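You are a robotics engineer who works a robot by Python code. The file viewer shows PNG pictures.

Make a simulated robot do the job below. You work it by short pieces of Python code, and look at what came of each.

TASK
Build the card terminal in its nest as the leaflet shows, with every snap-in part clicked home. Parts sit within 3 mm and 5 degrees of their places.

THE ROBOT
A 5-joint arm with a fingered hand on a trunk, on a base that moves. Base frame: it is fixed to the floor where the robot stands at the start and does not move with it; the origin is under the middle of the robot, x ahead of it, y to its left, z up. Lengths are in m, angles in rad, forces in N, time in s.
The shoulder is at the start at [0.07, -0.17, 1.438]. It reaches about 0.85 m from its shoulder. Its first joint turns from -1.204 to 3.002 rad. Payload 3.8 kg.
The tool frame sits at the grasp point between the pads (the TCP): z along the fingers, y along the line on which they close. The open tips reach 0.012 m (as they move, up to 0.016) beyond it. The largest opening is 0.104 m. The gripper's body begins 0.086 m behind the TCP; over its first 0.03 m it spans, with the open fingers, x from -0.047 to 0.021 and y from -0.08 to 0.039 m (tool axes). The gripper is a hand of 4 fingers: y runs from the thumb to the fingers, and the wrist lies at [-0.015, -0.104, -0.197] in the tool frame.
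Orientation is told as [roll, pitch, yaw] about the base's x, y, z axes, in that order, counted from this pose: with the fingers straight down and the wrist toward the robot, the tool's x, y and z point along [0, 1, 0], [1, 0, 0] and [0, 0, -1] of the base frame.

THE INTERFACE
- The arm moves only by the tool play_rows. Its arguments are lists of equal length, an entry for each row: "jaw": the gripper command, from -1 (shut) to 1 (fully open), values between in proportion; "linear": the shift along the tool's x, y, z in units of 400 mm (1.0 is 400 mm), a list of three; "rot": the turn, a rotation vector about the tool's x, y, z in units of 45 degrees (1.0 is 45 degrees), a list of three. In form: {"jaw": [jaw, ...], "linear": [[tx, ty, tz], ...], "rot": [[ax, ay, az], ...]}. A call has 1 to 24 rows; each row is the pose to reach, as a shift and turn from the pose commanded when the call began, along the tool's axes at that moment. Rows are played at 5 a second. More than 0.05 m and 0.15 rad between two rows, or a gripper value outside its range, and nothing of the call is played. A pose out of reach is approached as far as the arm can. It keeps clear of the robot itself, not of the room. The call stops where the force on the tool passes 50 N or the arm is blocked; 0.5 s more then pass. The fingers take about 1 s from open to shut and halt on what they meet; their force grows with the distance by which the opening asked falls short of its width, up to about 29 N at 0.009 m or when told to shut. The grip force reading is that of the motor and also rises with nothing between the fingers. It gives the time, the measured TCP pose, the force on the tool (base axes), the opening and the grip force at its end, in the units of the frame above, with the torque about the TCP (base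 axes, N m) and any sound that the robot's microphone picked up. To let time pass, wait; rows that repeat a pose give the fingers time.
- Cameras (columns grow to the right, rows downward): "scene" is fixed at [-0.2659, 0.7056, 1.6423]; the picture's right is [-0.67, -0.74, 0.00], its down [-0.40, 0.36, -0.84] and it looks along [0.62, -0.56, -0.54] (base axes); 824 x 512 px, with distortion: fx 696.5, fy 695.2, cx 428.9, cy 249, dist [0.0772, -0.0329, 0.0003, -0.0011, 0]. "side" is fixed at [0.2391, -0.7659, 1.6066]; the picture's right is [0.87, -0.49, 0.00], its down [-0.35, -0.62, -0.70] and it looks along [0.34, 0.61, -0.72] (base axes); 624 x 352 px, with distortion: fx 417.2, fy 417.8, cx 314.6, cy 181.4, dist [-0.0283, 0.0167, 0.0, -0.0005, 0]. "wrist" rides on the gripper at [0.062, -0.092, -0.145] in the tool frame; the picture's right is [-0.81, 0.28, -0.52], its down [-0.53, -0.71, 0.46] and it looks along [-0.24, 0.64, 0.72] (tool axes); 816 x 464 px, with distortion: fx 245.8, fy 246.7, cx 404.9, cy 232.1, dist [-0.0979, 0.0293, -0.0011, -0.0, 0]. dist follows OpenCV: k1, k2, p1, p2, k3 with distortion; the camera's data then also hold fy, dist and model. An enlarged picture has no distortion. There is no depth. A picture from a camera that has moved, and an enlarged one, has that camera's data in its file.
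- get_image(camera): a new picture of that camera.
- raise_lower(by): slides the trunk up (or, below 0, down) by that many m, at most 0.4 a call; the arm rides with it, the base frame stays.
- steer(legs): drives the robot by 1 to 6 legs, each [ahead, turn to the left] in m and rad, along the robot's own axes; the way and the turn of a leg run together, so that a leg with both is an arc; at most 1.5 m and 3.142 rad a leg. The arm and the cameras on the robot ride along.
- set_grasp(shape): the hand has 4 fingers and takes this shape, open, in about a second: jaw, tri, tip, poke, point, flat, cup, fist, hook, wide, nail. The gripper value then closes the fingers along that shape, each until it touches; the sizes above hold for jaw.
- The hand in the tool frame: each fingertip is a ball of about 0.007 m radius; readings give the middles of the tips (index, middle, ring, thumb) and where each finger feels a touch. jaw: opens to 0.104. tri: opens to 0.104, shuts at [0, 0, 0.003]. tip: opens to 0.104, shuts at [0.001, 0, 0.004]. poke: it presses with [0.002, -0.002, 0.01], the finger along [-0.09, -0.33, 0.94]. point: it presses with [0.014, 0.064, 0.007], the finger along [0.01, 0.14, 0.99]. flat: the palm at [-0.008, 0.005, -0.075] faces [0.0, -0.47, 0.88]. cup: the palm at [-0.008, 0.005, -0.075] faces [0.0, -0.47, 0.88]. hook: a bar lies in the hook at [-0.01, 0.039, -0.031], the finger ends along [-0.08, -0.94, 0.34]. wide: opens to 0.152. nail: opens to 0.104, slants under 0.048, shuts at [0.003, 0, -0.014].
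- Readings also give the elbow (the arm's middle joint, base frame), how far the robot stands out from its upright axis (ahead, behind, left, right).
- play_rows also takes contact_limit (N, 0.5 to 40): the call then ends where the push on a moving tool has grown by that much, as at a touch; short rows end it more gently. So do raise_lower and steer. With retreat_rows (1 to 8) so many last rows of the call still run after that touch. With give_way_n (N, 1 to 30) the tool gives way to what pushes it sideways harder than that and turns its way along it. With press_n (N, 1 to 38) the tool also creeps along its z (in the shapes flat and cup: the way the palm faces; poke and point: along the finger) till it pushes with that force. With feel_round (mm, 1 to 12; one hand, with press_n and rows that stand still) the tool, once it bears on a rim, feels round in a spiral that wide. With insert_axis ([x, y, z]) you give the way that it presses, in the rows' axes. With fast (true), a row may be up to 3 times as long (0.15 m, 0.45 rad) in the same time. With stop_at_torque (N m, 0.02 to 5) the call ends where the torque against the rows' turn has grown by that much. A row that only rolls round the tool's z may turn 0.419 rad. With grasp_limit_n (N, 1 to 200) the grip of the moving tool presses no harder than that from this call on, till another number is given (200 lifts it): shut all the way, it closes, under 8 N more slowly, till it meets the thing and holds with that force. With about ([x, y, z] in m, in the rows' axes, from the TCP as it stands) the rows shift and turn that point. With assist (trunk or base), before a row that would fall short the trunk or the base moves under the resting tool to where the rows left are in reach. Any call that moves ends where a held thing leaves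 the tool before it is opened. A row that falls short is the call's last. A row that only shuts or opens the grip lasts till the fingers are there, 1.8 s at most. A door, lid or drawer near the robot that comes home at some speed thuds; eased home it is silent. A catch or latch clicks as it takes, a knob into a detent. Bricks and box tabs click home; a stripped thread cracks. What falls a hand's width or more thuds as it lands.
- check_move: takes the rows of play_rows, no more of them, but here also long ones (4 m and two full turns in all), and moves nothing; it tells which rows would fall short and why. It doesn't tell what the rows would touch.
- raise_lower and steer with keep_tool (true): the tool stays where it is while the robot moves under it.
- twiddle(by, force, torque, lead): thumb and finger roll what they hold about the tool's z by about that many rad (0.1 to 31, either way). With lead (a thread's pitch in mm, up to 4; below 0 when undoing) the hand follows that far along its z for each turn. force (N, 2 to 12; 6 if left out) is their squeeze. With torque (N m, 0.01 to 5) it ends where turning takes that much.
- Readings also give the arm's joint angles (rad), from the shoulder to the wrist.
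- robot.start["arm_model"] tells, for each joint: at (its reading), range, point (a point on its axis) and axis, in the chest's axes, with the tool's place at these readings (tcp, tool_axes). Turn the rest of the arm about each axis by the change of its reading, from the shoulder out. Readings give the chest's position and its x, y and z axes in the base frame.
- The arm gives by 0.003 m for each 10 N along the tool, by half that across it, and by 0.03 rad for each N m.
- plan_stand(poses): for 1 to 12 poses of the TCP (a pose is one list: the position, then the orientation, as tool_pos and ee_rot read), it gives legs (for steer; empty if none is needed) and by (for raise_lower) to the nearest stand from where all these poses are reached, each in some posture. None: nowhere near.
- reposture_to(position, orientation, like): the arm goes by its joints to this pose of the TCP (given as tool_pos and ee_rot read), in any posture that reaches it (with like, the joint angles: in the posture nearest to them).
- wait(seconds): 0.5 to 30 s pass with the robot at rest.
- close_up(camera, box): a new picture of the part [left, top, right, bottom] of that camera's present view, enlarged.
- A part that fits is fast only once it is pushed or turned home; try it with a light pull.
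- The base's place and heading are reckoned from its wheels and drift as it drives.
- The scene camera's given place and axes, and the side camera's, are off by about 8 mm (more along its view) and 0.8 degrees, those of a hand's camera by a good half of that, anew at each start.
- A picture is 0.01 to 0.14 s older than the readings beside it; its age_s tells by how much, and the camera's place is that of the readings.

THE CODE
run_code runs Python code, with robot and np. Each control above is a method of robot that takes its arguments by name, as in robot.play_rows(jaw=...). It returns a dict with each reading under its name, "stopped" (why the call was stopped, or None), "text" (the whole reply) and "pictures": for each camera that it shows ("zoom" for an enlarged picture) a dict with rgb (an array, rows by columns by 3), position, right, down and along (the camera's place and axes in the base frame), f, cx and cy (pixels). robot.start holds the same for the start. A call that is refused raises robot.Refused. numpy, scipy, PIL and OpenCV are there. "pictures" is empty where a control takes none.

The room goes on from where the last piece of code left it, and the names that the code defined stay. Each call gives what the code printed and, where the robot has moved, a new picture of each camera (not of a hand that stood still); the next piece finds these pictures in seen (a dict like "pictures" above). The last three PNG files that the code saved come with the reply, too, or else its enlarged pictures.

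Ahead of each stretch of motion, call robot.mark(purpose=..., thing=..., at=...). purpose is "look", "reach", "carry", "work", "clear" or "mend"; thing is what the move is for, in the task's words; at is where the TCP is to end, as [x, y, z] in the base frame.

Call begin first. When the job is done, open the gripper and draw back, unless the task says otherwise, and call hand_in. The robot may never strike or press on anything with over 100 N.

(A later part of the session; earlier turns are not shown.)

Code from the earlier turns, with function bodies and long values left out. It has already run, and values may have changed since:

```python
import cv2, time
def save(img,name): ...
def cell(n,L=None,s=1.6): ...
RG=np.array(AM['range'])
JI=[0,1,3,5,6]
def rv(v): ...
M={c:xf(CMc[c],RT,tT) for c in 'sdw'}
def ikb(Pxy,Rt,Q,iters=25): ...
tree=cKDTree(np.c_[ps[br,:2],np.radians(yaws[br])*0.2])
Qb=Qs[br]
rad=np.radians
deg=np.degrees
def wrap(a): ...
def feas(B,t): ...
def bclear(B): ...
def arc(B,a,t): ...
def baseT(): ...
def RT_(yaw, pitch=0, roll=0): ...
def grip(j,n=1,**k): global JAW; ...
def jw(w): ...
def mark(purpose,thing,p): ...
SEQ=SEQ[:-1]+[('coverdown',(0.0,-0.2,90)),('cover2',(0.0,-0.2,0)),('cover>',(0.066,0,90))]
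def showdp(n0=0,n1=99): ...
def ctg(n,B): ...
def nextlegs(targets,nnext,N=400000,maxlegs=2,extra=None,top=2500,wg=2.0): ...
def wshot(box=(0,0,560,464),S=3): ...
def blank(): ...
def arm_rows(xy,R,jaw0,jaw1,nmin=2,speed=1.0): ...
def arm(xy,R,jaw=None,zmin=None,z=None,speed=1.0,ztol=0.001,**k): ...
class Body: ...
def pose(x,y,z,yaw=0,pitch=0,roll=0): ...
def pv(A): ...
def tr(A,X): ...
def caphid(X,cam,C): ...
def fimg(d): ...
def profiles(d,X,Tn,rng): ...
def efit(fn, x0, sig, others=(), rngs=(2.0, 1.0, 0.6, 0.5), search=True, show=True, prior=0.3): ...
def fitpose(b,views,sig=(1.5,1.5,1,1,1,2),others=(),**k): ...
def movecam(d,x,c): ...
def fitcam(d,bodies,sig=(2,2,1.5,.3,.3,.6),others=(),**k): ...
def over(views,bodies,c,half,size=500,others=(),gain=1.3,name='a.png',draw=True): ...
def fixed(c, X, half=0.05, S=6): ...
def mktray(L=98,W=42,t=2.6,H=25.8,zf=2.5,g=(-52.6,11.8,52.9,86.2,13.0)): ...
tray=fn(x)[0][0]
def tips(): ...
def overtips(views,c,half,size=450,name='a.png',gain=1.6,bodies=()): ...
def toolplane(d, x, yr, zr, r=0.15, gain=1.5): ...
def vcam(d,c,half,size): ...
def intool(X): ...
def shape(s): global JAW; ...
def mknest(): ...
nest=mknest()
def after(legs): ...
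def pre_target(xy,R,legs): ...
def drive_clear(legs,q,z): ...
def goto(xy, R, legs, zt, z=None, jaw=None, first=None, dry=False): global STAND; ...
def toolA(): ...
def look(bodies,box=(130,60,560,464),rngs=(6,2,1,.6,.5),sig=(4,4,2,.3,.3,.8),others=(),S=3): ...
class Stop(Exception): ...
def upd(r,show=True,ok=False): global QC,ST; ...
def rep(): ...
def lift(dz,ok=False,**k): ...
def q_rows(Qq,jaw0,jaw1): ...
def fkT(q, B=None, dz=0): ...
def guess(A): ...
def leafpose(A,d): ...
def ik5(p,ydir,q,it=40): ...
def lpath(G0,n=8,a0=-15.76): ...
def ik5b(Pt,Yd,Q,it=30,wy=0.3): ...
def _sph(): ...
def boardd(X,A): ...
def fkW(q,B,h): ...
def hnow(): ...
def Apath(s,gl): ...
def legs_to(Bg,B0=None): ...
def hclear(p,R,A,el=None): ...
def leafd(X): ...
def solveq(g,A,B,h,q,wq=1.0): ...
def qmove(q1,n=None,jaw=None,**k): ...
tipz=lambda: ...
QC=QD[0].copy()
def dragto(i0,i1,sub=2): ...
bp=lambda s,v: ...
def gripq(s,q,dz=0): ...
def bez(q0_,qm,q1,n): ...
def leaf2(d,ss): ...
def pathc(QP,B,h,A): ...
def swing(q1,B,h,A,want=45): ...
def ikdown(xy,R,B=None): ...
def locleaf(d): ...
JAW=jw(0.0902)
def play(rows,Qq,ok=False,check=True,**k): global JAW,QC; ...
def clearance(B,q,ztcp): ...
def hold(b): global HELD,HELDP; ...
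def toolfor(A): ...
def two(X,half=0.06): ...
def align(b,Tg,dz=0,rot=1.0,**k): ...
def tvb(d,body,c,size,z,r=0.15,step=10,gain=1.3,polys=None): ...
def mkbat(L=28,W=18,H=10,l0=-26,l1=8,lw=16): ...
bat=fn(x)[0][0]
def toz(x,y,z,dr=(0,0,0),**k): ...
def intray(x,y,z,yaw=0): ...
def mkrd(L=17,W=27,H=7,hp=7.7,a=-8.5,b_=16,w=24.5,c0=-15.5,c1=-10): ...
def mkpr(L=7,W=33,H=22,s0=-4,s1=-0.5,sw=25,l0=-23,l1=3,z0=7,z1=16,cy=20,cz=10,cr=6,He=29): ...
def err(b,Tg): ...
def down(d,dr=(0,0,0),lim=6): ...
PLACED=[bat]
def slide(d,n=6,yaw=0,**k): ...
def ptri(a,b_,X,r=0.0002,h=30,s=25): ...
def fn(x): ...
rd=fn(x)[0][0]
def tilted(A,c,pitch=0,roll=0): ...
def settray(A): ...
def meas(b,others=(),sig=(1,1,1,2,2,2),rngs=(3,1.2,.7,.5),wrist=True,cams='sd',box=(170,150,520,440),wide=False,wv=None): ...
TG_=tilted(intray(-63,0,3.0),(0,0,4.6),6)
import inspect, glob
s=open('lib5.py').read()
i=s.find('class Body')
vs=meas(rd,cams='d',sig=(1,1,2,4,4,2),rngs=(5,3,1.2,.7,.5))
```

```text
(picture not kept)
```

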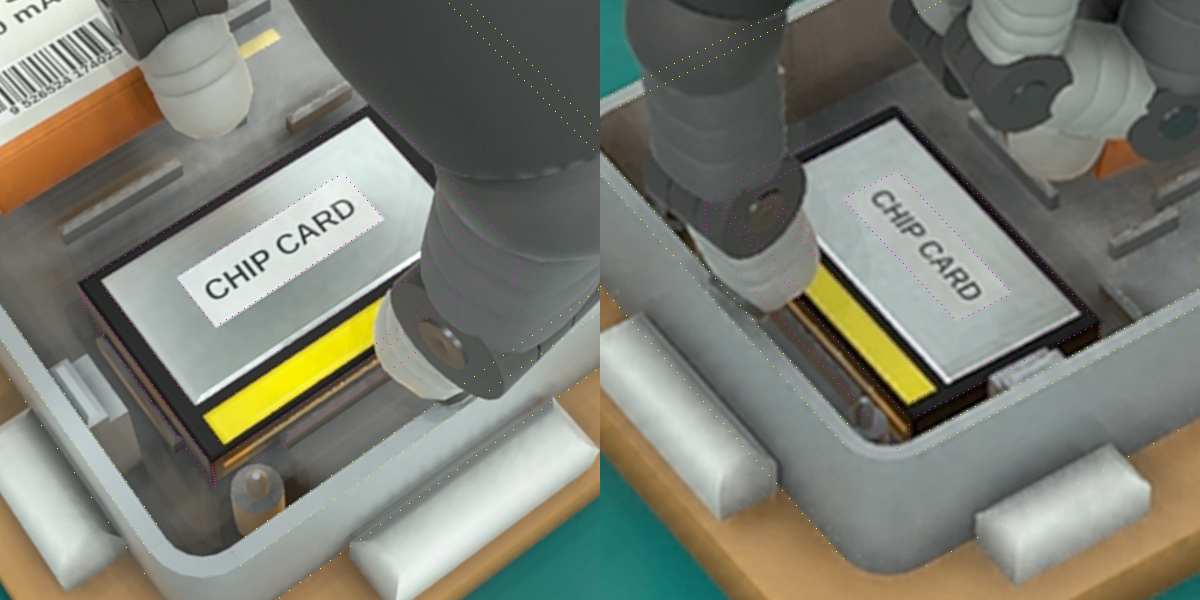

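```python
blank()
P0=bat.pose.copy();print(pv(np.linalg.inv(tray.pose)@bat.pose))
vs=meas(None,others=[rd],cams='sd')
over(vs,[bat,tray],bat.pose[:3,3],55,size=560)
fitpose(bat,vs,sig=(2,2,2,4,4,3),rngs=(7,3,1.2,.7,.5),others=[tray,rd]);print(pv(np.linalg.inv(tray.pose)@bat.pose))
over(vs,[bat,tray],bat.pose[:3,3],55,size=560,name='b.png')
```

```text
[-4.5  13.    3.05  0.    0.    0.  ]
tray [ 0.63  0.33  9.96  0.12  0.07 -0.02]
fit [((681, 627), 'inl 585', '0.04')] sd [0.04 0.04 0.19 0.08 0.06 0.02]
cam moved [-0.    0.03  0.32 -0.12 -0.04 -0.02]
tcp moved by [-0.    0.03  0.32] turn [-0.12 -0.04 -0.02]
fit [((152, 98), 'inl 70', '0.12'), ((165, 110), 'inl 68', '0.18'), ((135, 70), 'inl 39', '0.22')] sd [0.12 0.14 0.16 0.43 0.17 0.28]
battery [-3.07 12.3  12.87  0.95  0.34 -0.1 ]
[-3.68 11.98  2.91  0.83  0.28 -0.08]
at 206 s; pictures: z.png, a.png, b.png
```

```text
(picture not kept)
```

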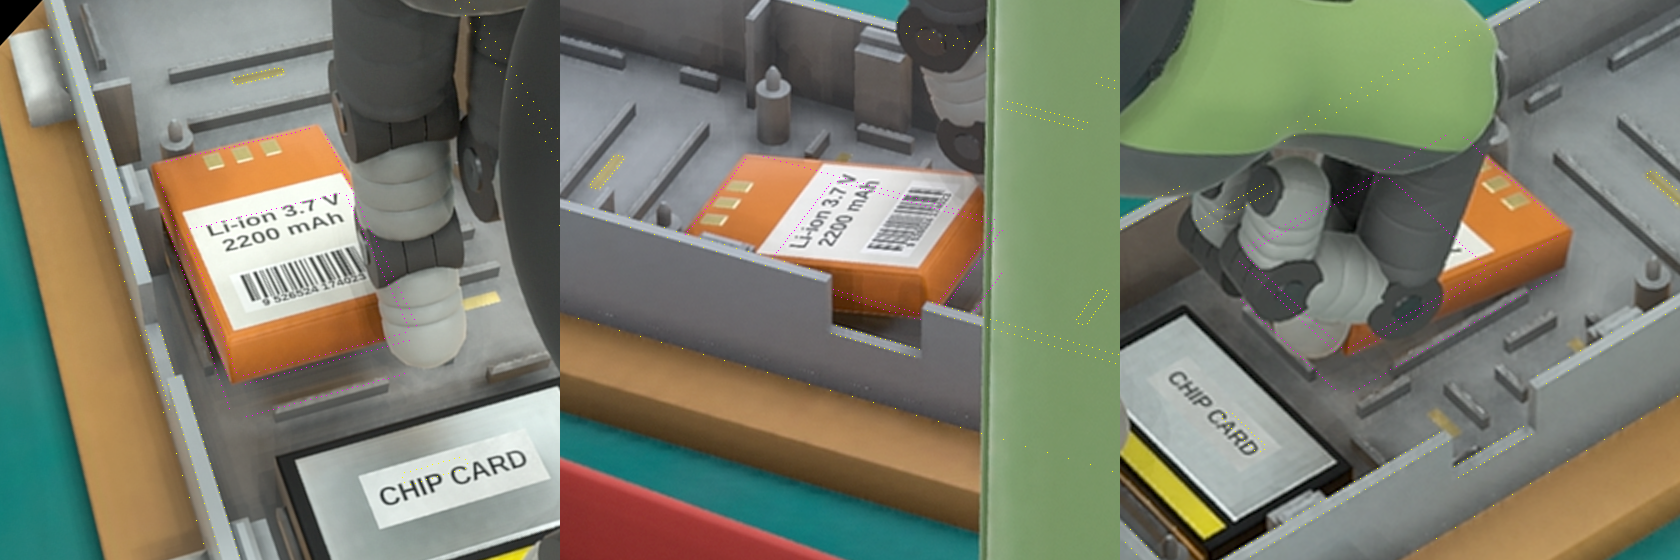

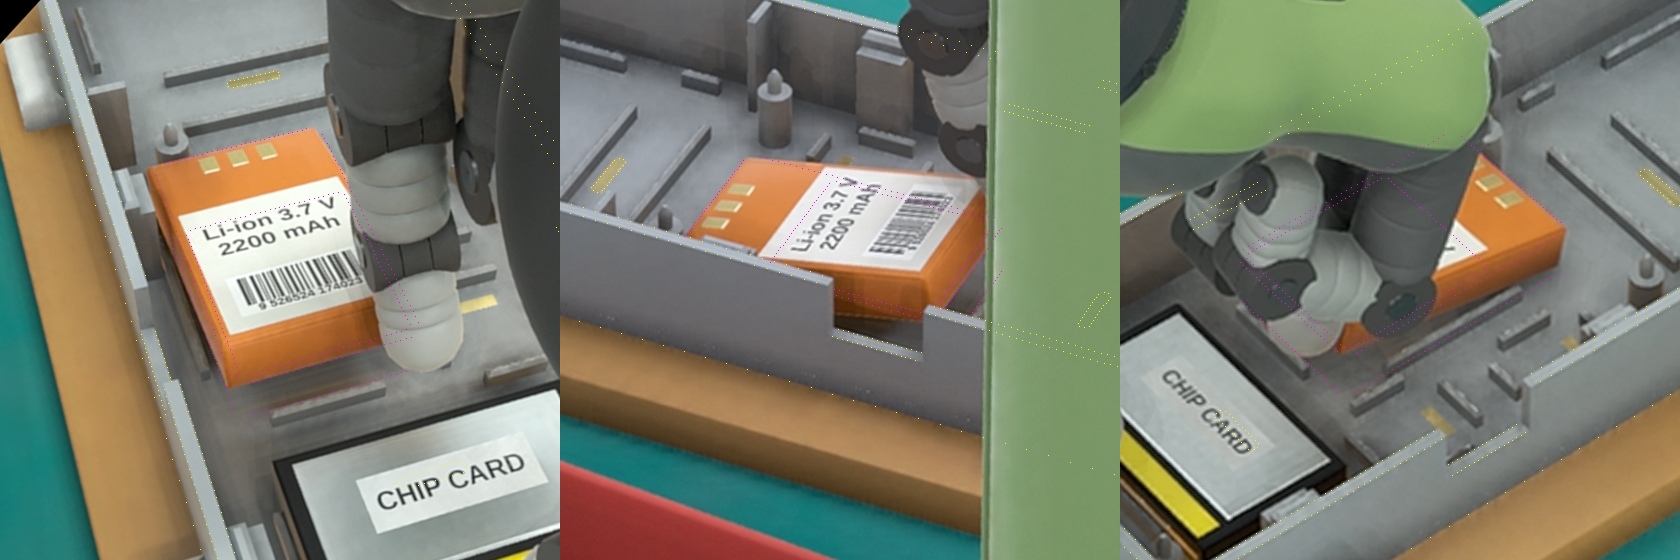

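```python
blank()
bat.pose=tilted(intray(-4.5,13,3.05),(28,0,0),12)
fitpose(bat,vs,sig=(2,2,2,4,5,3),rngs=(7,3,1.2,.7,.5),others=[tray,rd]);print(pv(np.linalg.inv(tray.pose)@bat.pose))
Ai=np.linalg.inv(tray.pose)@bat.pose
print(tr(Ai,np.array([[28,18,0],[28,-18,0],[-28,18,0],[-28,-18,0],[28,18,11.]])).round(1))
over(vs,[bat,tray],bat.pose[:3,3],55,size=560,name='b.png')
```

```text
fit [((198, 193), 'inl 169', '0.07'), ((200, 177), 'inl 122', '0.13'), ((96, 87), 'inl 62', '0.19')] sd [0.09 0.07 0.09 0.21 0.12 0.16]
battery [-4.48 13.34 18.71  0.81 12.32 -0.03]
[-5.1  13.02  8.76  0.7  12.25 -0.01]
[[ 22.   31.4   2.8]
 [ 22.5  -4.6   2.8]
 [-32.7  30.7  14.7]
 [-32.2  -5.3  14.7]
 [ 24.4  31.4  13.6]]
at 206 s; pictures: z.png, b.png
```

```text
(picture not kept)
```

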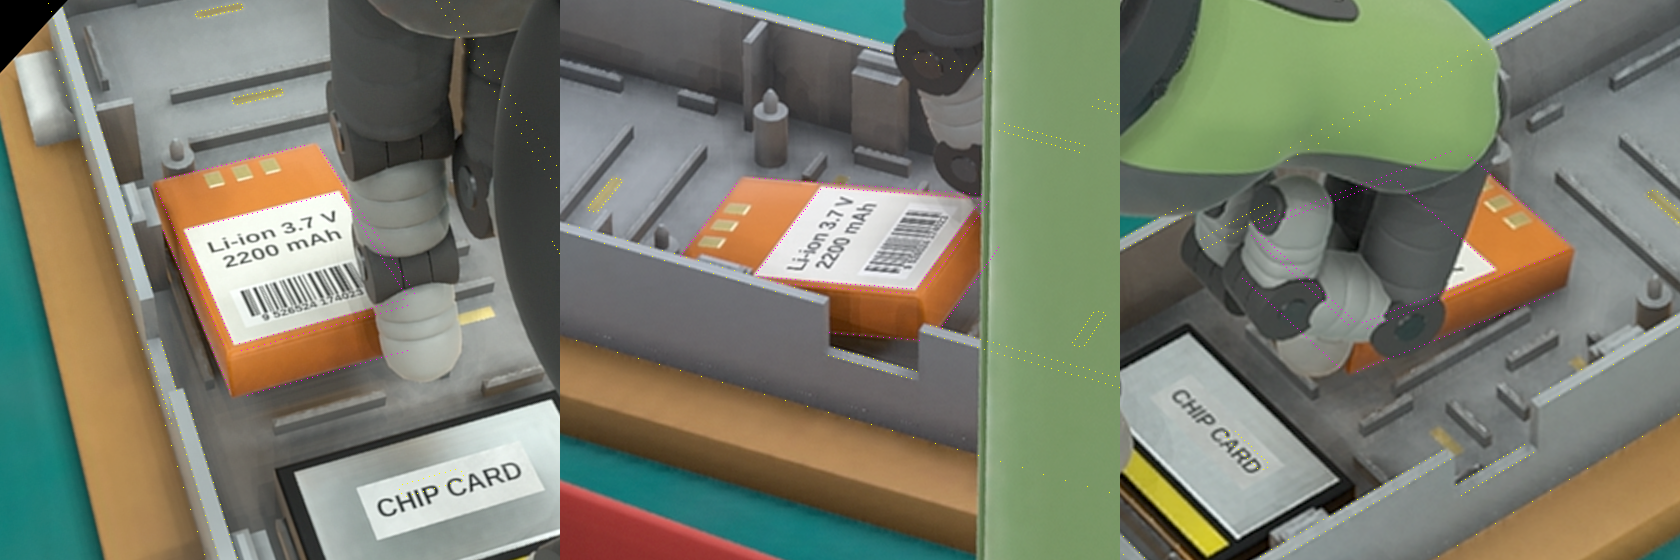

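```python
blank()
mark('mend','battery',np.array([-0.0625,0,0.042]))
grip(-1,1,grasp_limit_n=6)
bat.pose=intray(-4.7,13,3.5)
vs=meas(bat,others=[rd],cams='sd',sig=(1,1,2,4,4,2),rngs=(5,3,1.2,.7,.5))
fitpose(rd,vs,sig=(1,1,1,3,3,2),rngs=(2,1.2,.7,.5),others=[tray,bat]);print(pv(np.linalg.inv(tray.pose)@rd.pose))
over(vs,[bat,rd,tray],(bat.pose[:3,3]+rd.pose[:3,3])/2,65,size=560);print(tips().round(1))
```

```text
t=207.8 tcp [-62.7  -1.9  41.6] rpy [ 1.38  4.76 -0.07] F [0.0, -0.1, -0.2] w 0.0 gf 6.3  {'mean force': [0.04, -0.06, -0.08]}
tray [ 0.49  0.33  9.97  0.03  0.05 -0.03]
fit [((698, 651), 'inl 621', '0.03')] sd [0.04 0.04 0.15 0.08 0.05 0.02]
cam moved [ 0.06 -0.05 -0.06 -0.09 -0.07  0.  ]
tcp moved by [ 0.06 -0.05 -0.06] turn [-0.09 -0.07  0.  ]
fit [((233, 216), 'inl 186', '0.04'), ((168, 144), 'inl 103', '0.12'), ((145, 117), 'inl 59', '0.24')] sd [0.08 0.06 0.08 0.23 0.13 0.14]
battery [-4.6  13.42 12.89 -0.38  0.75 -0.14]
in shell [-5.09 13.09  2.92 -0.42  0.7  -0.11]
fit [((242, 219), 'inl 190', '0.11'), ((275, 240), 'inl 196', '0.11')] sd [0.1  0.11 0.14 0.35 0.32 0.19]
reader [-63.26   0.25  12.81  -0.36   0.41  -1.15]
[-63.75  -0.04   2.78  -0.39   0.36  -1.12]
[[-58.4  -0.1  36.8]
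 [-61.7 -11.6  89.5]
 [-64.7 -28.7  97.5]
 [-70.   -1.5  39.2]]
at 208 s; pictures: scene, wrist, side, z.png, a.png
```

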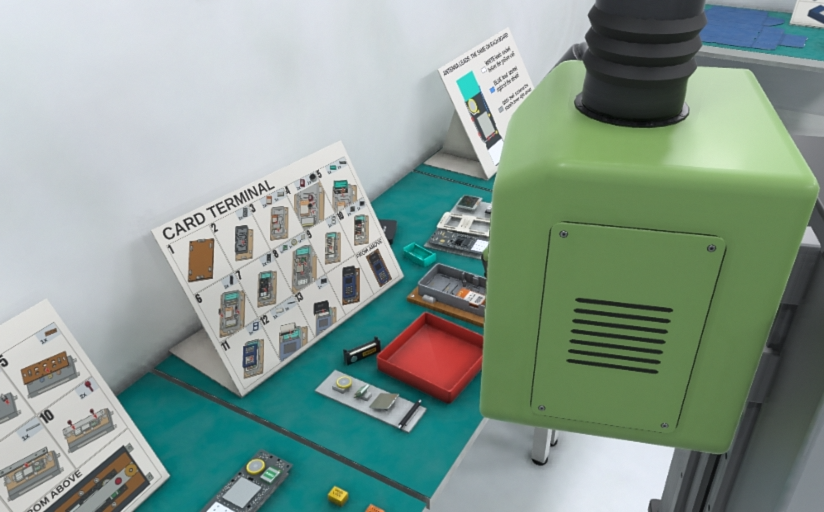

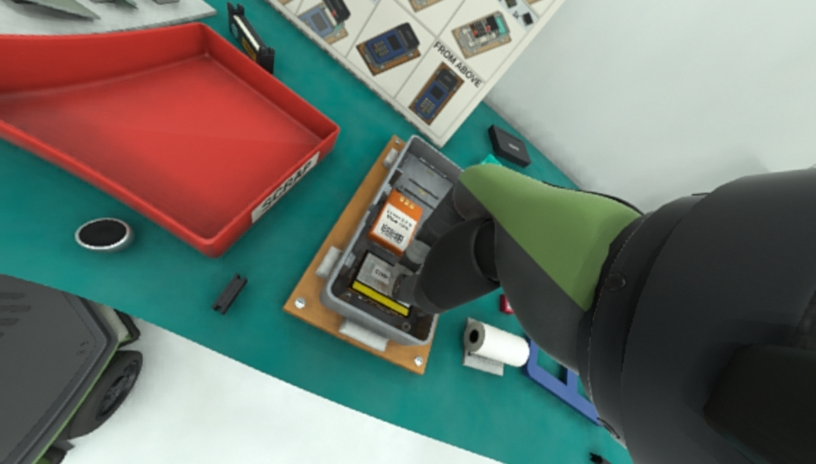

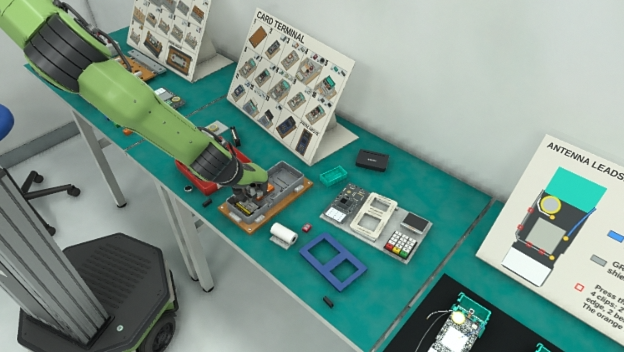

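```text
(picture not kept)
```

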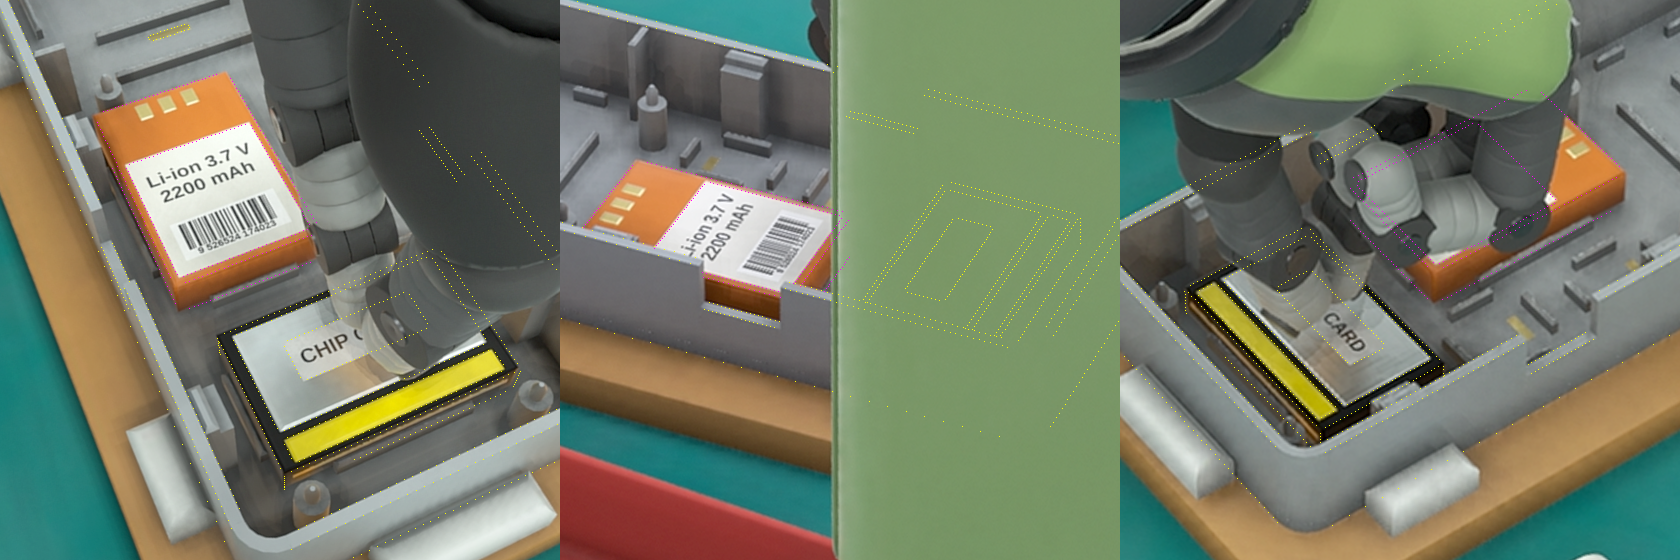

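```python
blank()
mark('work','card reader',np.array([-0.0627,-0.002,0.032]))
r=lift(-0.016,ok=True,contact_limit=8)
print(r['text'][-600:])
```

```text
>> ['heard: snap']
t=209.2 tcp [-62.4  -2.5  32.4] rpy [1.55 4.93 0.1 ] F [0.3, 0.0, 2.3] w 0.0 gf 6.0 the force on the tool changed by as much as was asked; the commanded pose is now the measured one {'heard': 'snap'}
039], [-0.0073, -0.0021, -0.0588], [-0.0251, -0.0043, -0.0661], [0.0004, -0.0072, 0.0029]]
joint angles: [-0.962, 1.159, 0.0, 1.121, 0.0, 0.284, 1.449]
elbow: [0.1955, -0.0887, 1.2937]
trunk travel left (down, up): [-0.849, 0.091]
robot x, y, heading: [-0.0838, 0.2999, 0.674]
stands out: [0.272, 0.272, 0.309, 0.685]
chest position: [-0.0845, 0.2999, 1.3937]
chest axes: [[0.782, 0.6233, 0.0001], [-0.6233, 0.782, 0.0001], [0.0, -0.0002, 1.0]]
heard: snap
stops so far: 1, the hardest at 62 N
stopped: the force on the tool changed by as much as was asked; the commanded pose is now the measured one
at 209 s; pictures: scene, wrist, side, z.png
```

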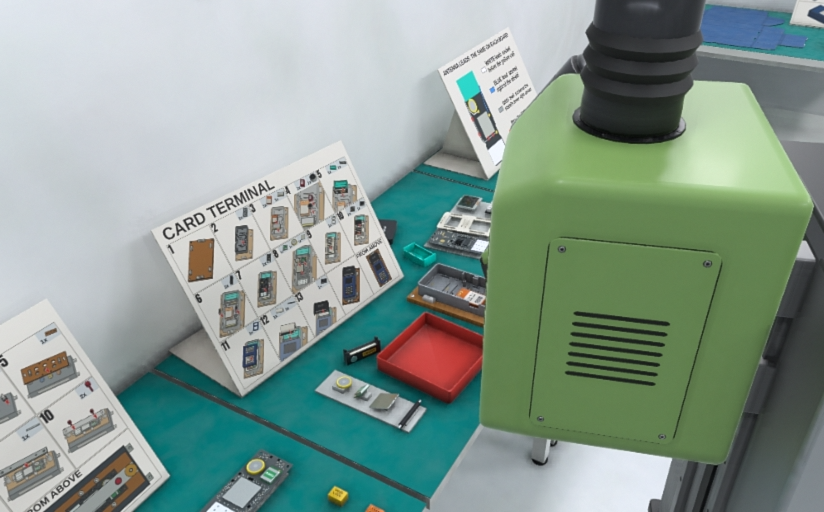

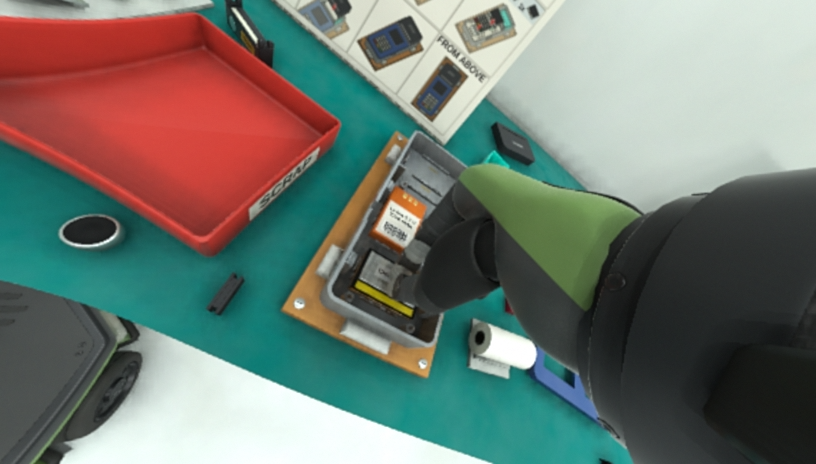

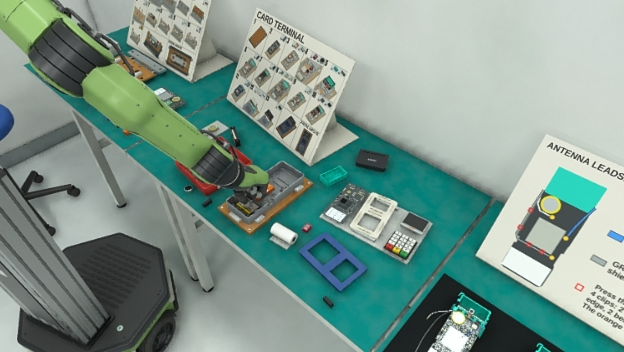

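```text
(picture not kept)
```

```python
blank()
rd.pose=intray(-63.2,0,2.9);PLACED.append(rd)
rows,zs,Qq=arm_rows([-0.003,0.0125],RT_(0),JAW,JAW);print(zs.round(4),Qq[-1].round(2))
mark('mend','battery',np.array([-0.003,0.0125,0.035]))
lift(0.006)
arm([-0.003,0.0125],RT_(0),zmin=0.041)
print(tips().round(1))
```

```text
[0.0324 0.0379 0.0457] [-0.87  1.18  1.17  0.19  1.44]
t=209.8 tcp [-61.7  -1.5  38.8] rpy [ 1.26  4.76 -0.01] F [0.1, 0.5, 0.0] w 0.0 gf 5.8  
t=210.7 tcp [-2.5 14.3 54.4] rpy [ 0.    0.06 -0.19] F [-0.6, -0.1, 0.4] w 0.0 gf 6.1  
[[  0.6  17.2  50.5]
 [ -4.6   7.  113.2]
 [ -7.1 -10.8 118.7]
 [ -9.7  14.7  51.5]]
at 211 s; pictures: scene, wrist, side, z.png
```

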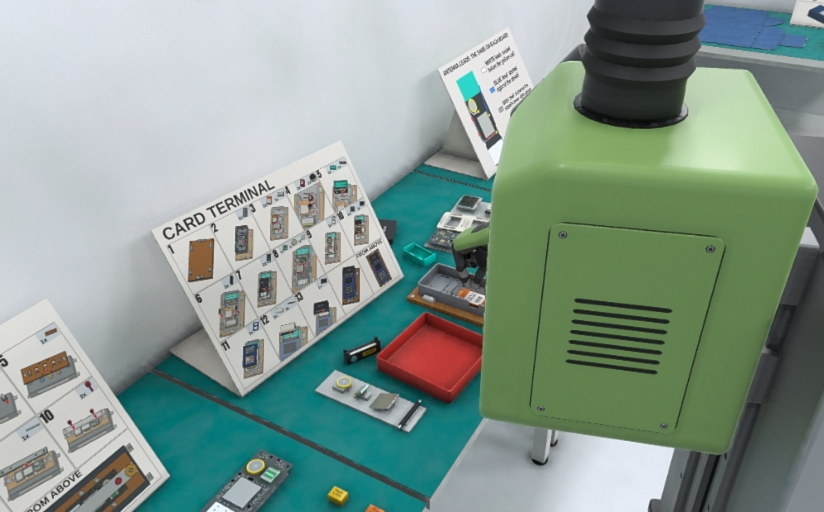

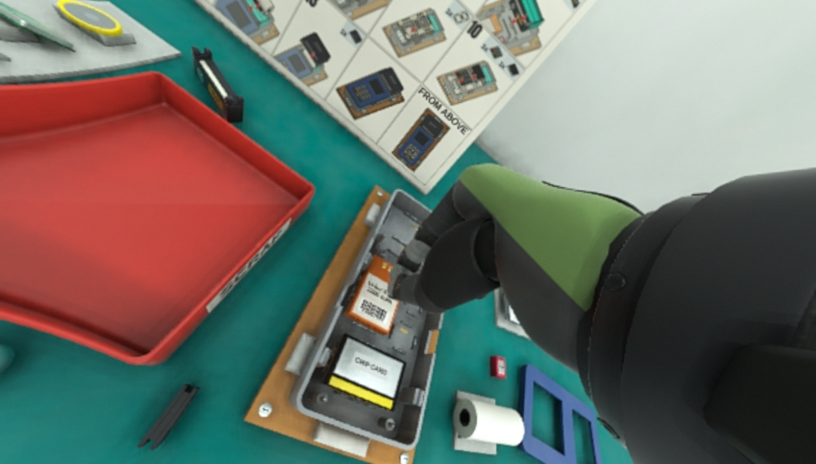

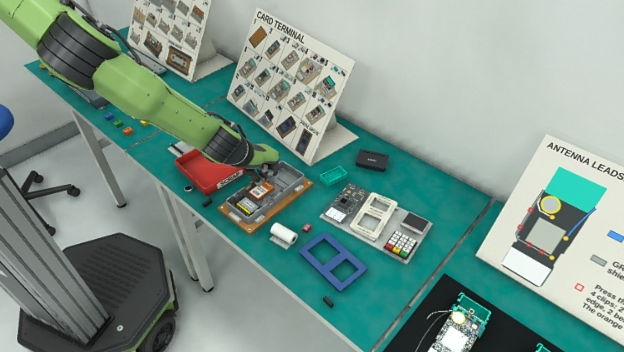

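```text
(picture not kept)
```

```python
blank()
vs=meas(None,cams='d',box=(170,150,640,464));VS4=vs
r=lift(-0.026,ok=True,contact_limit=8)
over(vs,[tray],tr(tray.pose,np.array([[-10,-22,5.]]))[0],45,size=700,draw=False)
```

```text
tray [ 0.53  0.29  9.97  0.07  0.08 -0.02]
fit [((674, 658), 'inl 625', '0.03')] sd [0.04 0.04 0.07 0.07 0.05 0.02]
cam moved [ 1.17  0.75 -0.41 -0.03  0.03 -0.09]
tcp moved by [ 1.17  0.75 -0.41] turn [-0.03  0.03 -0.09]
>> ['heard: snap']
t=212.7 tcp [-0.2 13.1 35.1] rpy [ 0.11  0.17 -0.16] F [0.4, -0.6, 0.3] w 0.0 gf 6.1 the force on the tool changed by as much as was asked; the commanded pose is now the measured one {'heard': 'snap'}
at 213 s; pictures: scene, wrist, side, z.png, a.png
```

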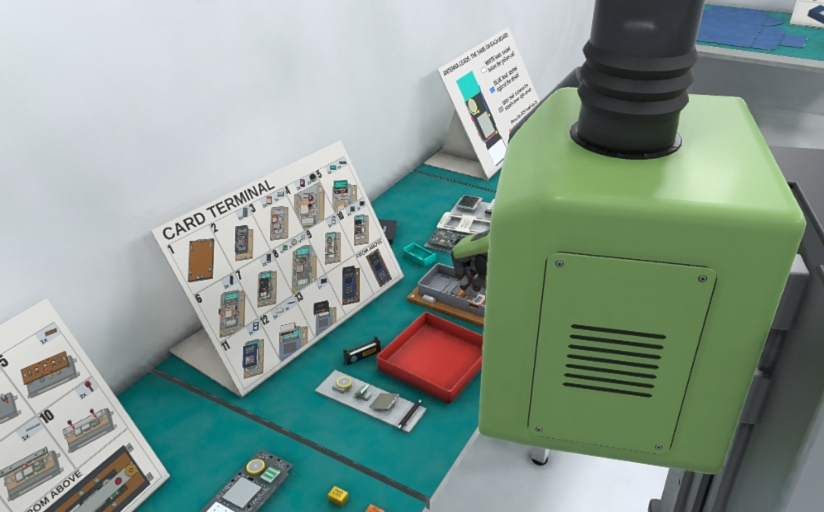

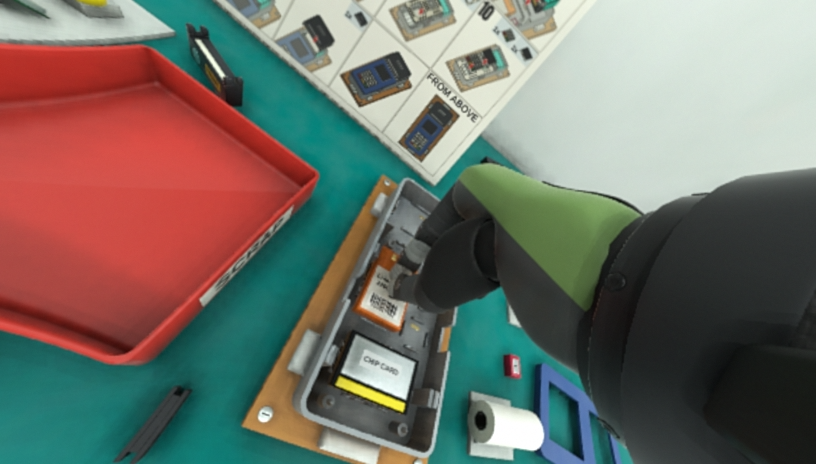

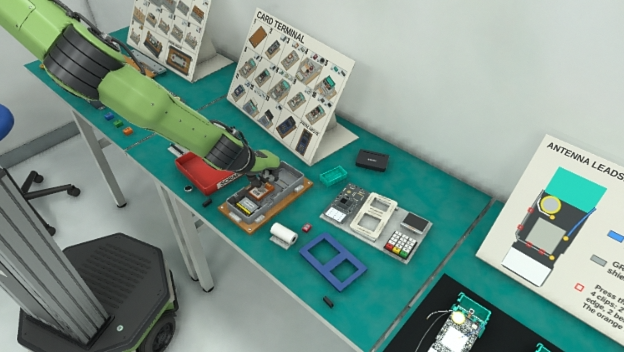

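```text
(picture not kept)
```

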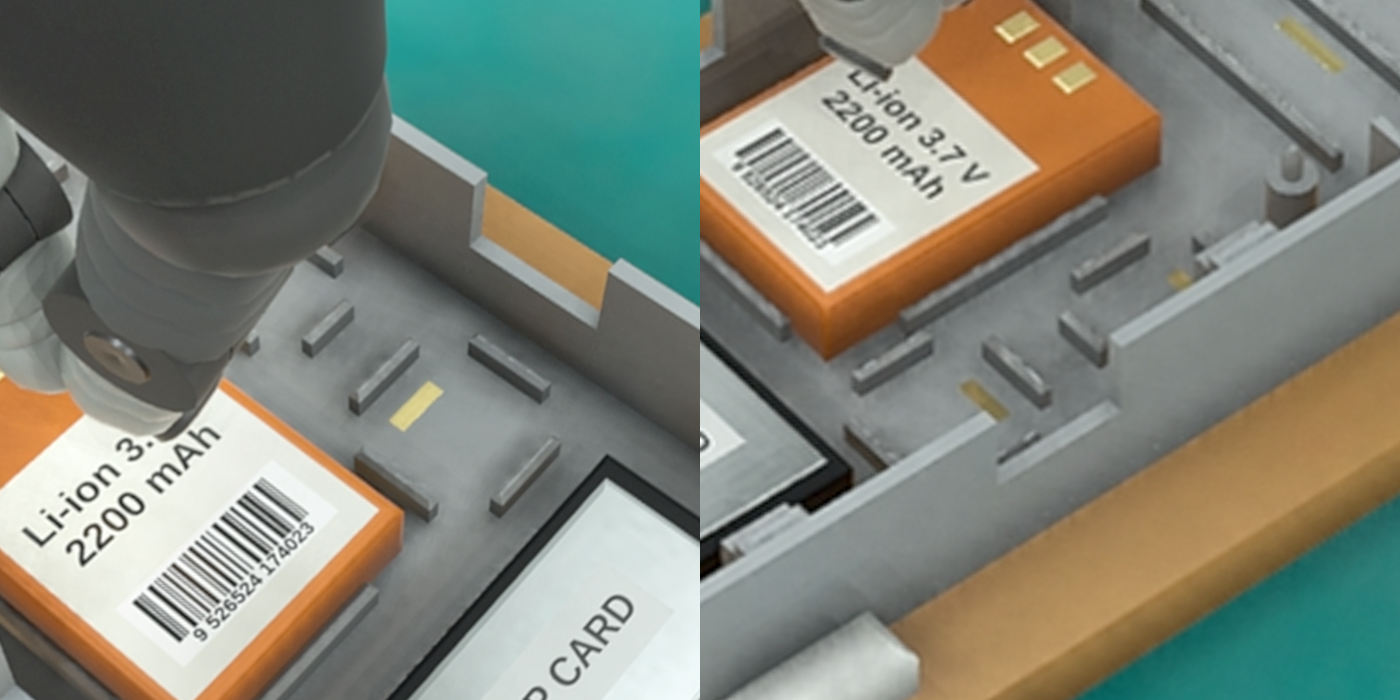

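```python
blank()
bat.pose=intray(-4.6,13,3.0)
w=wshot((440,320,640,464),5);wc=look([tray,nest],(170,150,520,440),S=4,sig=(1.5,1.5,1.5,.25,.25,.3),rngs=(4,1.5,.6,.5),others=PLACED)
def like(w,wc):
    d=dict(w)
    for k in('position','right','down','along'): d[k]=wc[k]
    d.pop('_f',None);return d
w=like(w,wc);d=fixed('d',np.array([-0.008,-0.145,0.005]),0.03);VSW=[w,d,M['s']]
over(VSW,[],[-8,-145,5],22,size=500)
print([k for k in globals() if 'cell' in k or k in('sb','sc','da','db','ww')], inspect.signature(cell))
```

```text
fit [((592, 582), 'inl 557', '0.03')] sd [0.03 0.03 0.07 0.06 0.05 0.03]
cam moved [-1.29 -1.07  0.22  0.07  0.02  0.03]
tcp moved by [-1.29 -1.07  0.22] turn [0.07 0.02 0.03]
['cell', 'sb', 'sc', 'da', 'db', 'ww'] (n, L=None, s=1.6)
at 213 s; pictures: z.png, a.png
```

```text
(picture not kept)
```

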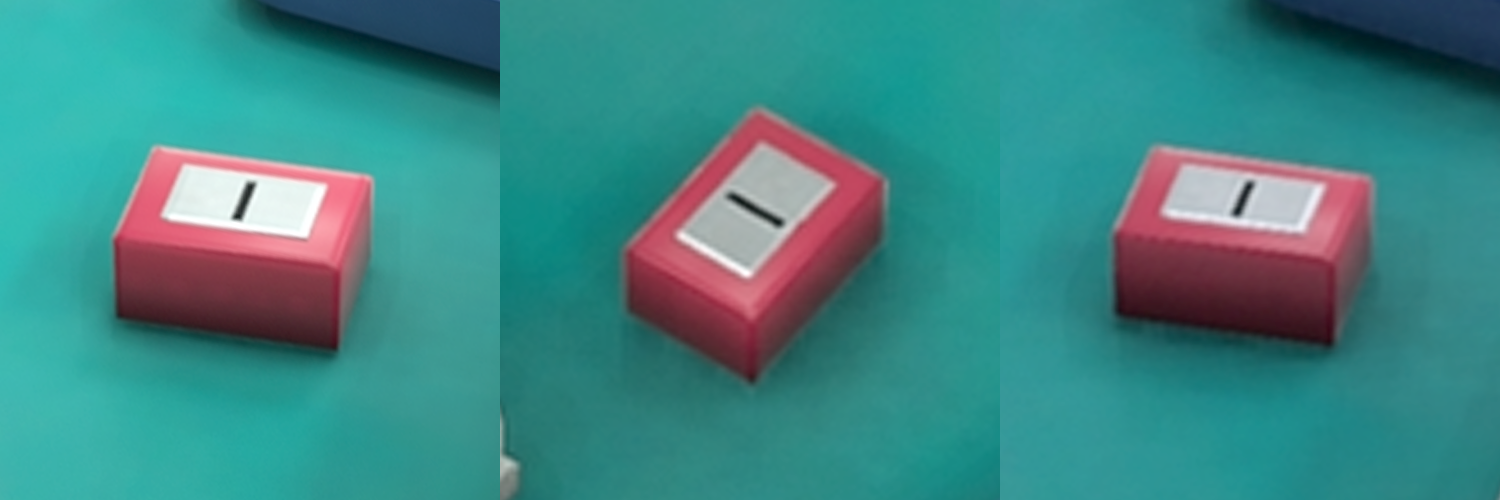

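```python
blank()
def mksw(L=10,W=7,H=8,a=6.5,b_=4.5):
    b=Body('switch');b.box(-L,L,-W,W,0,H,c=0.6);b.rect(-a,a,-b_,b_,H+.3,0.3);return b
def fn(x):
    global sw
    sw=mksw(*x[3:]);sw.pose=pose(x[0],x[1],-0.2,x[2]);return [sw],VSW
x=efit(fn,[-8,-145,8,10,7,8.5,6.7,4.3],[2,2,4,.5,.5,1.5,.7,.7],rngs=(3,1.5,.8,.5));print(x.round(2));XSW=x
over(VSW,[sw],[-8,-145,5],22,size=500)
# pockets seen from above
ims=[tvb(VS4[0],tray,(-10,-22),(80,45),6.5,0.1),tvb(VS4[1],tray,(-10,-22),(80,45),6.5,0.1)]
save(np.hstack(ims),'b.png')
print(SEQ[6:14]);print(baseT())
```

```text
fit [((109, 106), 'inl 102', '0.06'), ((109, 107), 'inl 81', '0.11'), ((109, 94), 'inl 84', '0.09')] sd [0.05 0.06 0.49 0.05 0.07 0.06 0.09 0.09]
[  -7.4  -144.92    8.1     9.92    6.92   10.16    6.56    4.16]
[('switch', (-0.008, -0.145, 8)), ('switch>', (0.006, -0.023, 0)), ('spk', (-0.12, 0.172, [0, 15, 30, 45, 60, 75, 90])), ('spk>', (-0.027, -0.022, 0)), ('cradle', (0.163, -0.08, 75)), ('cradle>', (0.06, 0, 0)), ('printer', (0.1, 0.23, 60)), ('printer>', (0.05, 0, 90))]
[-0.408   0.5407  0.3288]
at 213 s; pictures: z.png, a.png, b.png
```

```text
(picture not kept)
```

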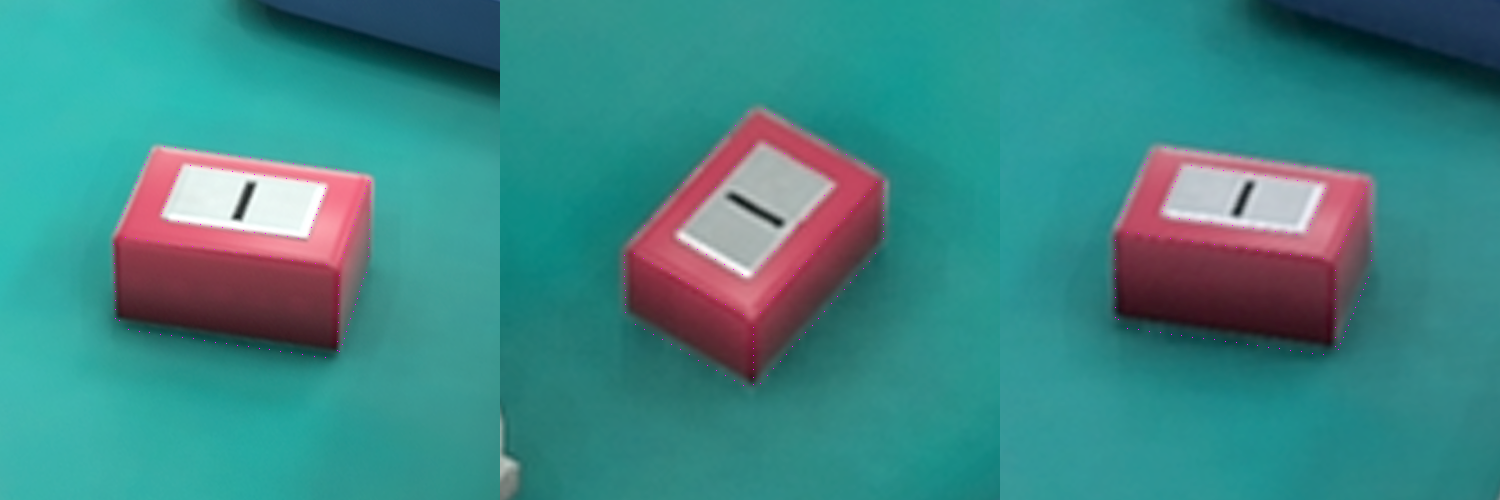

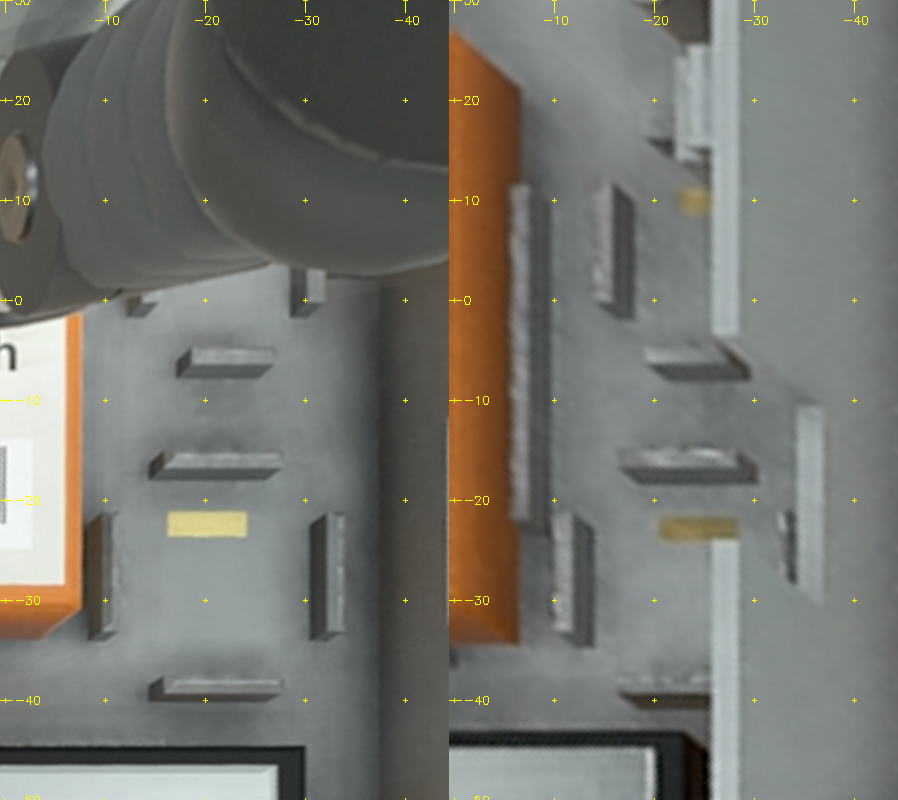

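```python
blank()
legs=nextlegs([(-0.0074,-0.145,8),(0.006,-0.023,0)],8,maxlegs=2);print(legs)
B1=after(legs) if legs else baseT()
Rtilt=rv([0,rad(-15),0])@RT_(0)
for xy,R in(((-0.0074,-0.145),RT_(8)),((0.003,-0.023),Rtilt),((0.003,-0.023),RT_(0))):
    print(ikdown(xy,R,B1))
print(RG[JI])
goto([-0.0074,-0.145],RT_(8),legs,0.07,dry=True)
showdp
```

```text
(np.float64(132.7), [[-0.236, 0.931], [-0.16, -0.606]], array([-0.658,  0.25 , 37.473]), array([ 0.28, -0.71]))
[[-0.236, 0.931], [-0.16, -0.606]]
(array([-0.9581,  1.4677,  1.0588,  0.2099,  1.8868]), np.float64(1.486333258039378e-16), np.float64(0.09811769627877122), np.float64(-0.4413551000939028))
(array([-0.0581,  0.6918,  0.6829,  0.038 ,  0.9415]), np.float64(3.5335345631239257e-16), np.float64(0.00956403231130278), np.float64(-0.618513375260144))
(array([-1.0941,  1.7279,  1.4516, -0.2603,  2.289 ]), np.float64(1.8464081279223244e-16), np.float64(0.0757552141985338), np.float64(-0.44138163520719886))
[[-1.1519  2.9671]
 [-0.4014  2.5656]
 [ 0.0349  2.5133]
 [-2.0071  2.0071]
 [-3.002   3.002 ]]
clear arm-first 0.003 drive-first 0.050 pre 0.035 z end 0.155 rows 4 q [-0.96  1.46  1.06  0.21  1.88] via [ 0.08 -0.04]
at 213 s; pictures: z.png
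```

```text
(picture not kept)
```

```python
blank()
src='''
def feasR(B,xy,R,smin=0.06):
    # batch: bases B (N,3); pose xy (m), R in T. returns ok, q, s, z
    N=len(B);c=np.cos(B[:,2]);s=np.sin(B[:,2]);dx=xy[0]-B[:,0];dy=xy[1]-B[:,1];p=np.c_[c*dx+s*dy,-s*dx+c*dy]
    Rb=np.zeros((N,3,3));Rb[:,0,0]=c;Rb[:,0,1]=s;Rb[:,1,0]=-s;Rb[:,1,1]=c;Rb[:,2,2]=1
    yv=R[:,1];yaw=np.arctan2(yv[1],yv[0]);R0_=RT_(deg(yaw));w=cv2.Rodrigues(R@R0_.T)[0].ravel()
    Q=Qb[tree.query(np.c_[p,wrap(yaw-B[:,2])*0.2])[1]];ok=np.ones(N,bool);n=max(1,int(np.linalg.norm(w)/0.07))
    for a in np.linspace(0,1,n+1)[(0 if np.linalg.norm(w)>0.01 else 1):]:
        Q,e,sv_,z,el,g=ikb(p,Rb@(rv(a*w)@R0_)[None],Q,14)
        ok&=(e<1e-5)&(sv_>smin)&(Q>RG[JI,0]+0.08).all(1)&(Q<RG[JI,1]-0.08).all(1)
    return ok,Q,sv_,z
def stand(poses,nnext,N=150000,maxlegs=2,smin=0.06,top=1500,wg=2.0,extra=None,wz=10,show=True):
    # poses: [(xy_m,R),...]
    g=np.random.default_rng(0);best=[];B0=baseT();tg=[(xy[0],xy[1],deg(np.arctan2(R[1,1],R[0,1]))) for xy,R in poses]
    for n in range(0,maxlegs+1):
        K=1 if n==0 else N*n;B=np.tile(B0,(K,1));ok=np.ones(K,bool);cost=np.zeros(K);L=[]
        for l in range(n):
            a=g.normal(0,0.22,K)*(g.random(K)>0.1);t=g.normal(0,0.6,K)*(g.random(K)>0.06)
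            for f in(.25,.5,.75,1): ok&=bclear(arc(B,a*f,t*f))
            B=arc(B,a,t);cost+=1.5+np.hypot(a/0.15,t/0.5);L.append(np.c_[a,t])
        for t in tg:
            o,gz=feas(B,t);ok&=o;cost+=wg*gz/len(tg)
        if extra is not None: ok&=extra(B)
        w=np.where(ok)[0]
        if len(w)>top*2: w=w[np.argsort(cost[w]+g.random(len(w))*4)[:top*2]]
        if not len(w): continue
        zs=[];ss=[]
        o=np.ones(len(w),bool)
        for xy,R in poses:
            o_,Q,sv_,z=feasR(B[w],xy,R,smin);o&=o_;zs.append(z);ss.append(sv_)
        zs=np.array(zs).T[o];ss=np.array(ss).T[o];w=w[o]
        if not len(w): continue
        c=cost[w]+ctg(nnext,B[w])+wz*np.abs(np.diff(zs,axis=1)).sum(1);j=c.argmin();i=w[j]
        best.append((round(float(c.min()),1),[l[i].round(3).tolist() for l in L],np.r_[B[i,:2],deg(B[i,2])].round(3),ss[j].round(3),zs[j].round(3)))
    best.sort(key=lambda b:b[0])
    if show:
        for b in best: print(b)
    return best[0][1] if best else None
'''
open('lib16.py','w').write(src);exec(src)
for tl in(-15,-10):
    Rtilt=rv([0,rad(tl),0])@RT_(0)
    legs=stand([((-0.0074,-0.145),RT_(8)),((0.003,-0.023),Rtilt)],8,maxlegs=2)
```

```text
(134.6, [[-0.231, 0.844], [-0.087, -0.843]], array([-0.634,  0.33 , 18.921]), array([0.092, 0.073]), array([-0.34 , -0.334]))
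(134.6, [[-0.231, 0.844], [-0.087, -0.843]], array([-0.634,  0.33 , 18.921]), array([0.092, 0.085]), array([-0.34 , -0.345]))
at 213 s; pictures: z.png
```

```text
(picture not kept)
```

```python
blank()
Rtilt=rv([0,rad(-15),0])@RT_(0)
legs=stand([((-0.0074,-0.145),RT_(8)),((0.003,-0.023),Rtilt),((-0.027,-0.022),RT_(0)),((-0.12,0.172),RT_(75))],10,maxlegs=2,wz=3)
goto([-0.0074,-0.145],RT_(8),legs,0.07,dry=True)
B=baseT()[None]
for a,t in legs:
    for f in np.linspace(0,1,5):
        b=arc(B,a*f,t*f)[0];print(b.round(3),fkT(QC,b)[0].round(3))
    B=arc(B,a,t)
```

```text
(133.1, [[-0.231, 0.844], [-0.087, -0.843]], array([-0.634,  0.33 , 18.921]), array([0.092, 0.073, 0.095, 0.116]), array([-0.34 , -0.334, -0.391, -0.321]))
clear arm-first 0.006 drive-first 0.057 pre 0.035 z end 0.257 rows 10 q [-0.96  1.84  1.09  0.36  2.  ] via [0.22 0.06]
[-0.408  0.541  0.329] [-0.002  0.012  0.035]
[-0.46   0.516  0.54 ] [0.048 0.085 0.035]
[-0.506  0.482  0.751] [0.081 0.166 0.035]
[-0.544  0.438  0.962] [0.096 0.253 0.035]
[-0.572  0.388  1.173] [0.093 0.34  0.035]
[-0.572  0.388  1.173] [0.093 0.34  0.035]
[-0.582  0.369  0.962] [0.058 0.183 0.035]
[-0.597  0.352  0.751] [-0.009  0.037  0.035]
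[-0.614  0.339  0.541] [-0.105 -0.092  0.035]
[-0.634  0.33   0.33 ] [-0.227 -0.198  0.035]
at 213 s; pictures: z.png
```

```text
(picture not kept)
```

```python
blank()
mark('reach','switch',np.array([-0.0074,-0.145,0.012]))
goto([-0.0074,-0.145],RT_(8),legs,0.08,z=0.075,jaw=jw(0.034),first='drive')
wv=look([tray,nest],(100,100,560,464),rngs=(25,8,3,1,.6,.5),sig=(12,12,3,.3,.3,1.5),others=PLACED)
over([wv],[tray,nest,sw],[0,-60,10],130,size=800);rep()
```

```text
clear arm-first 0.011 drive-first 0.062 pre 0.045 z end 0.267 rows 10 q [-0.96  1.84  1.09  0.36  2.  ] via [0.22 0.06]
base [-0.6341  0.3325] 19.8 None
t=224.0 tcp [  -6.1 -145.4   75.9] rpy [0.34 0.06 7.95] F [0.6, -0.8, 1.1] w 0.0313 gf 0.0  
fit [((771, 739), 'inl 670', '0.03')] sd [0.1  0.05 0.2  0.06 0.05 0.03]
cam moved [-2.7  -2.87 -0.02  0.03 -0.07 -0.28]
tcp moved by [-2.7  -2.87 -0.02] turn [ 0.03 -0.07 -0.28]
t=224.0 tcp [  -8.8 -148.2   75.9] rpy [0.34 0.06 7.67] F [0.6, -0.8, 1.1] w 0.0313 gf 0.0
at 224 s; pictures: scene, wrist, side, z.png, a.png
```

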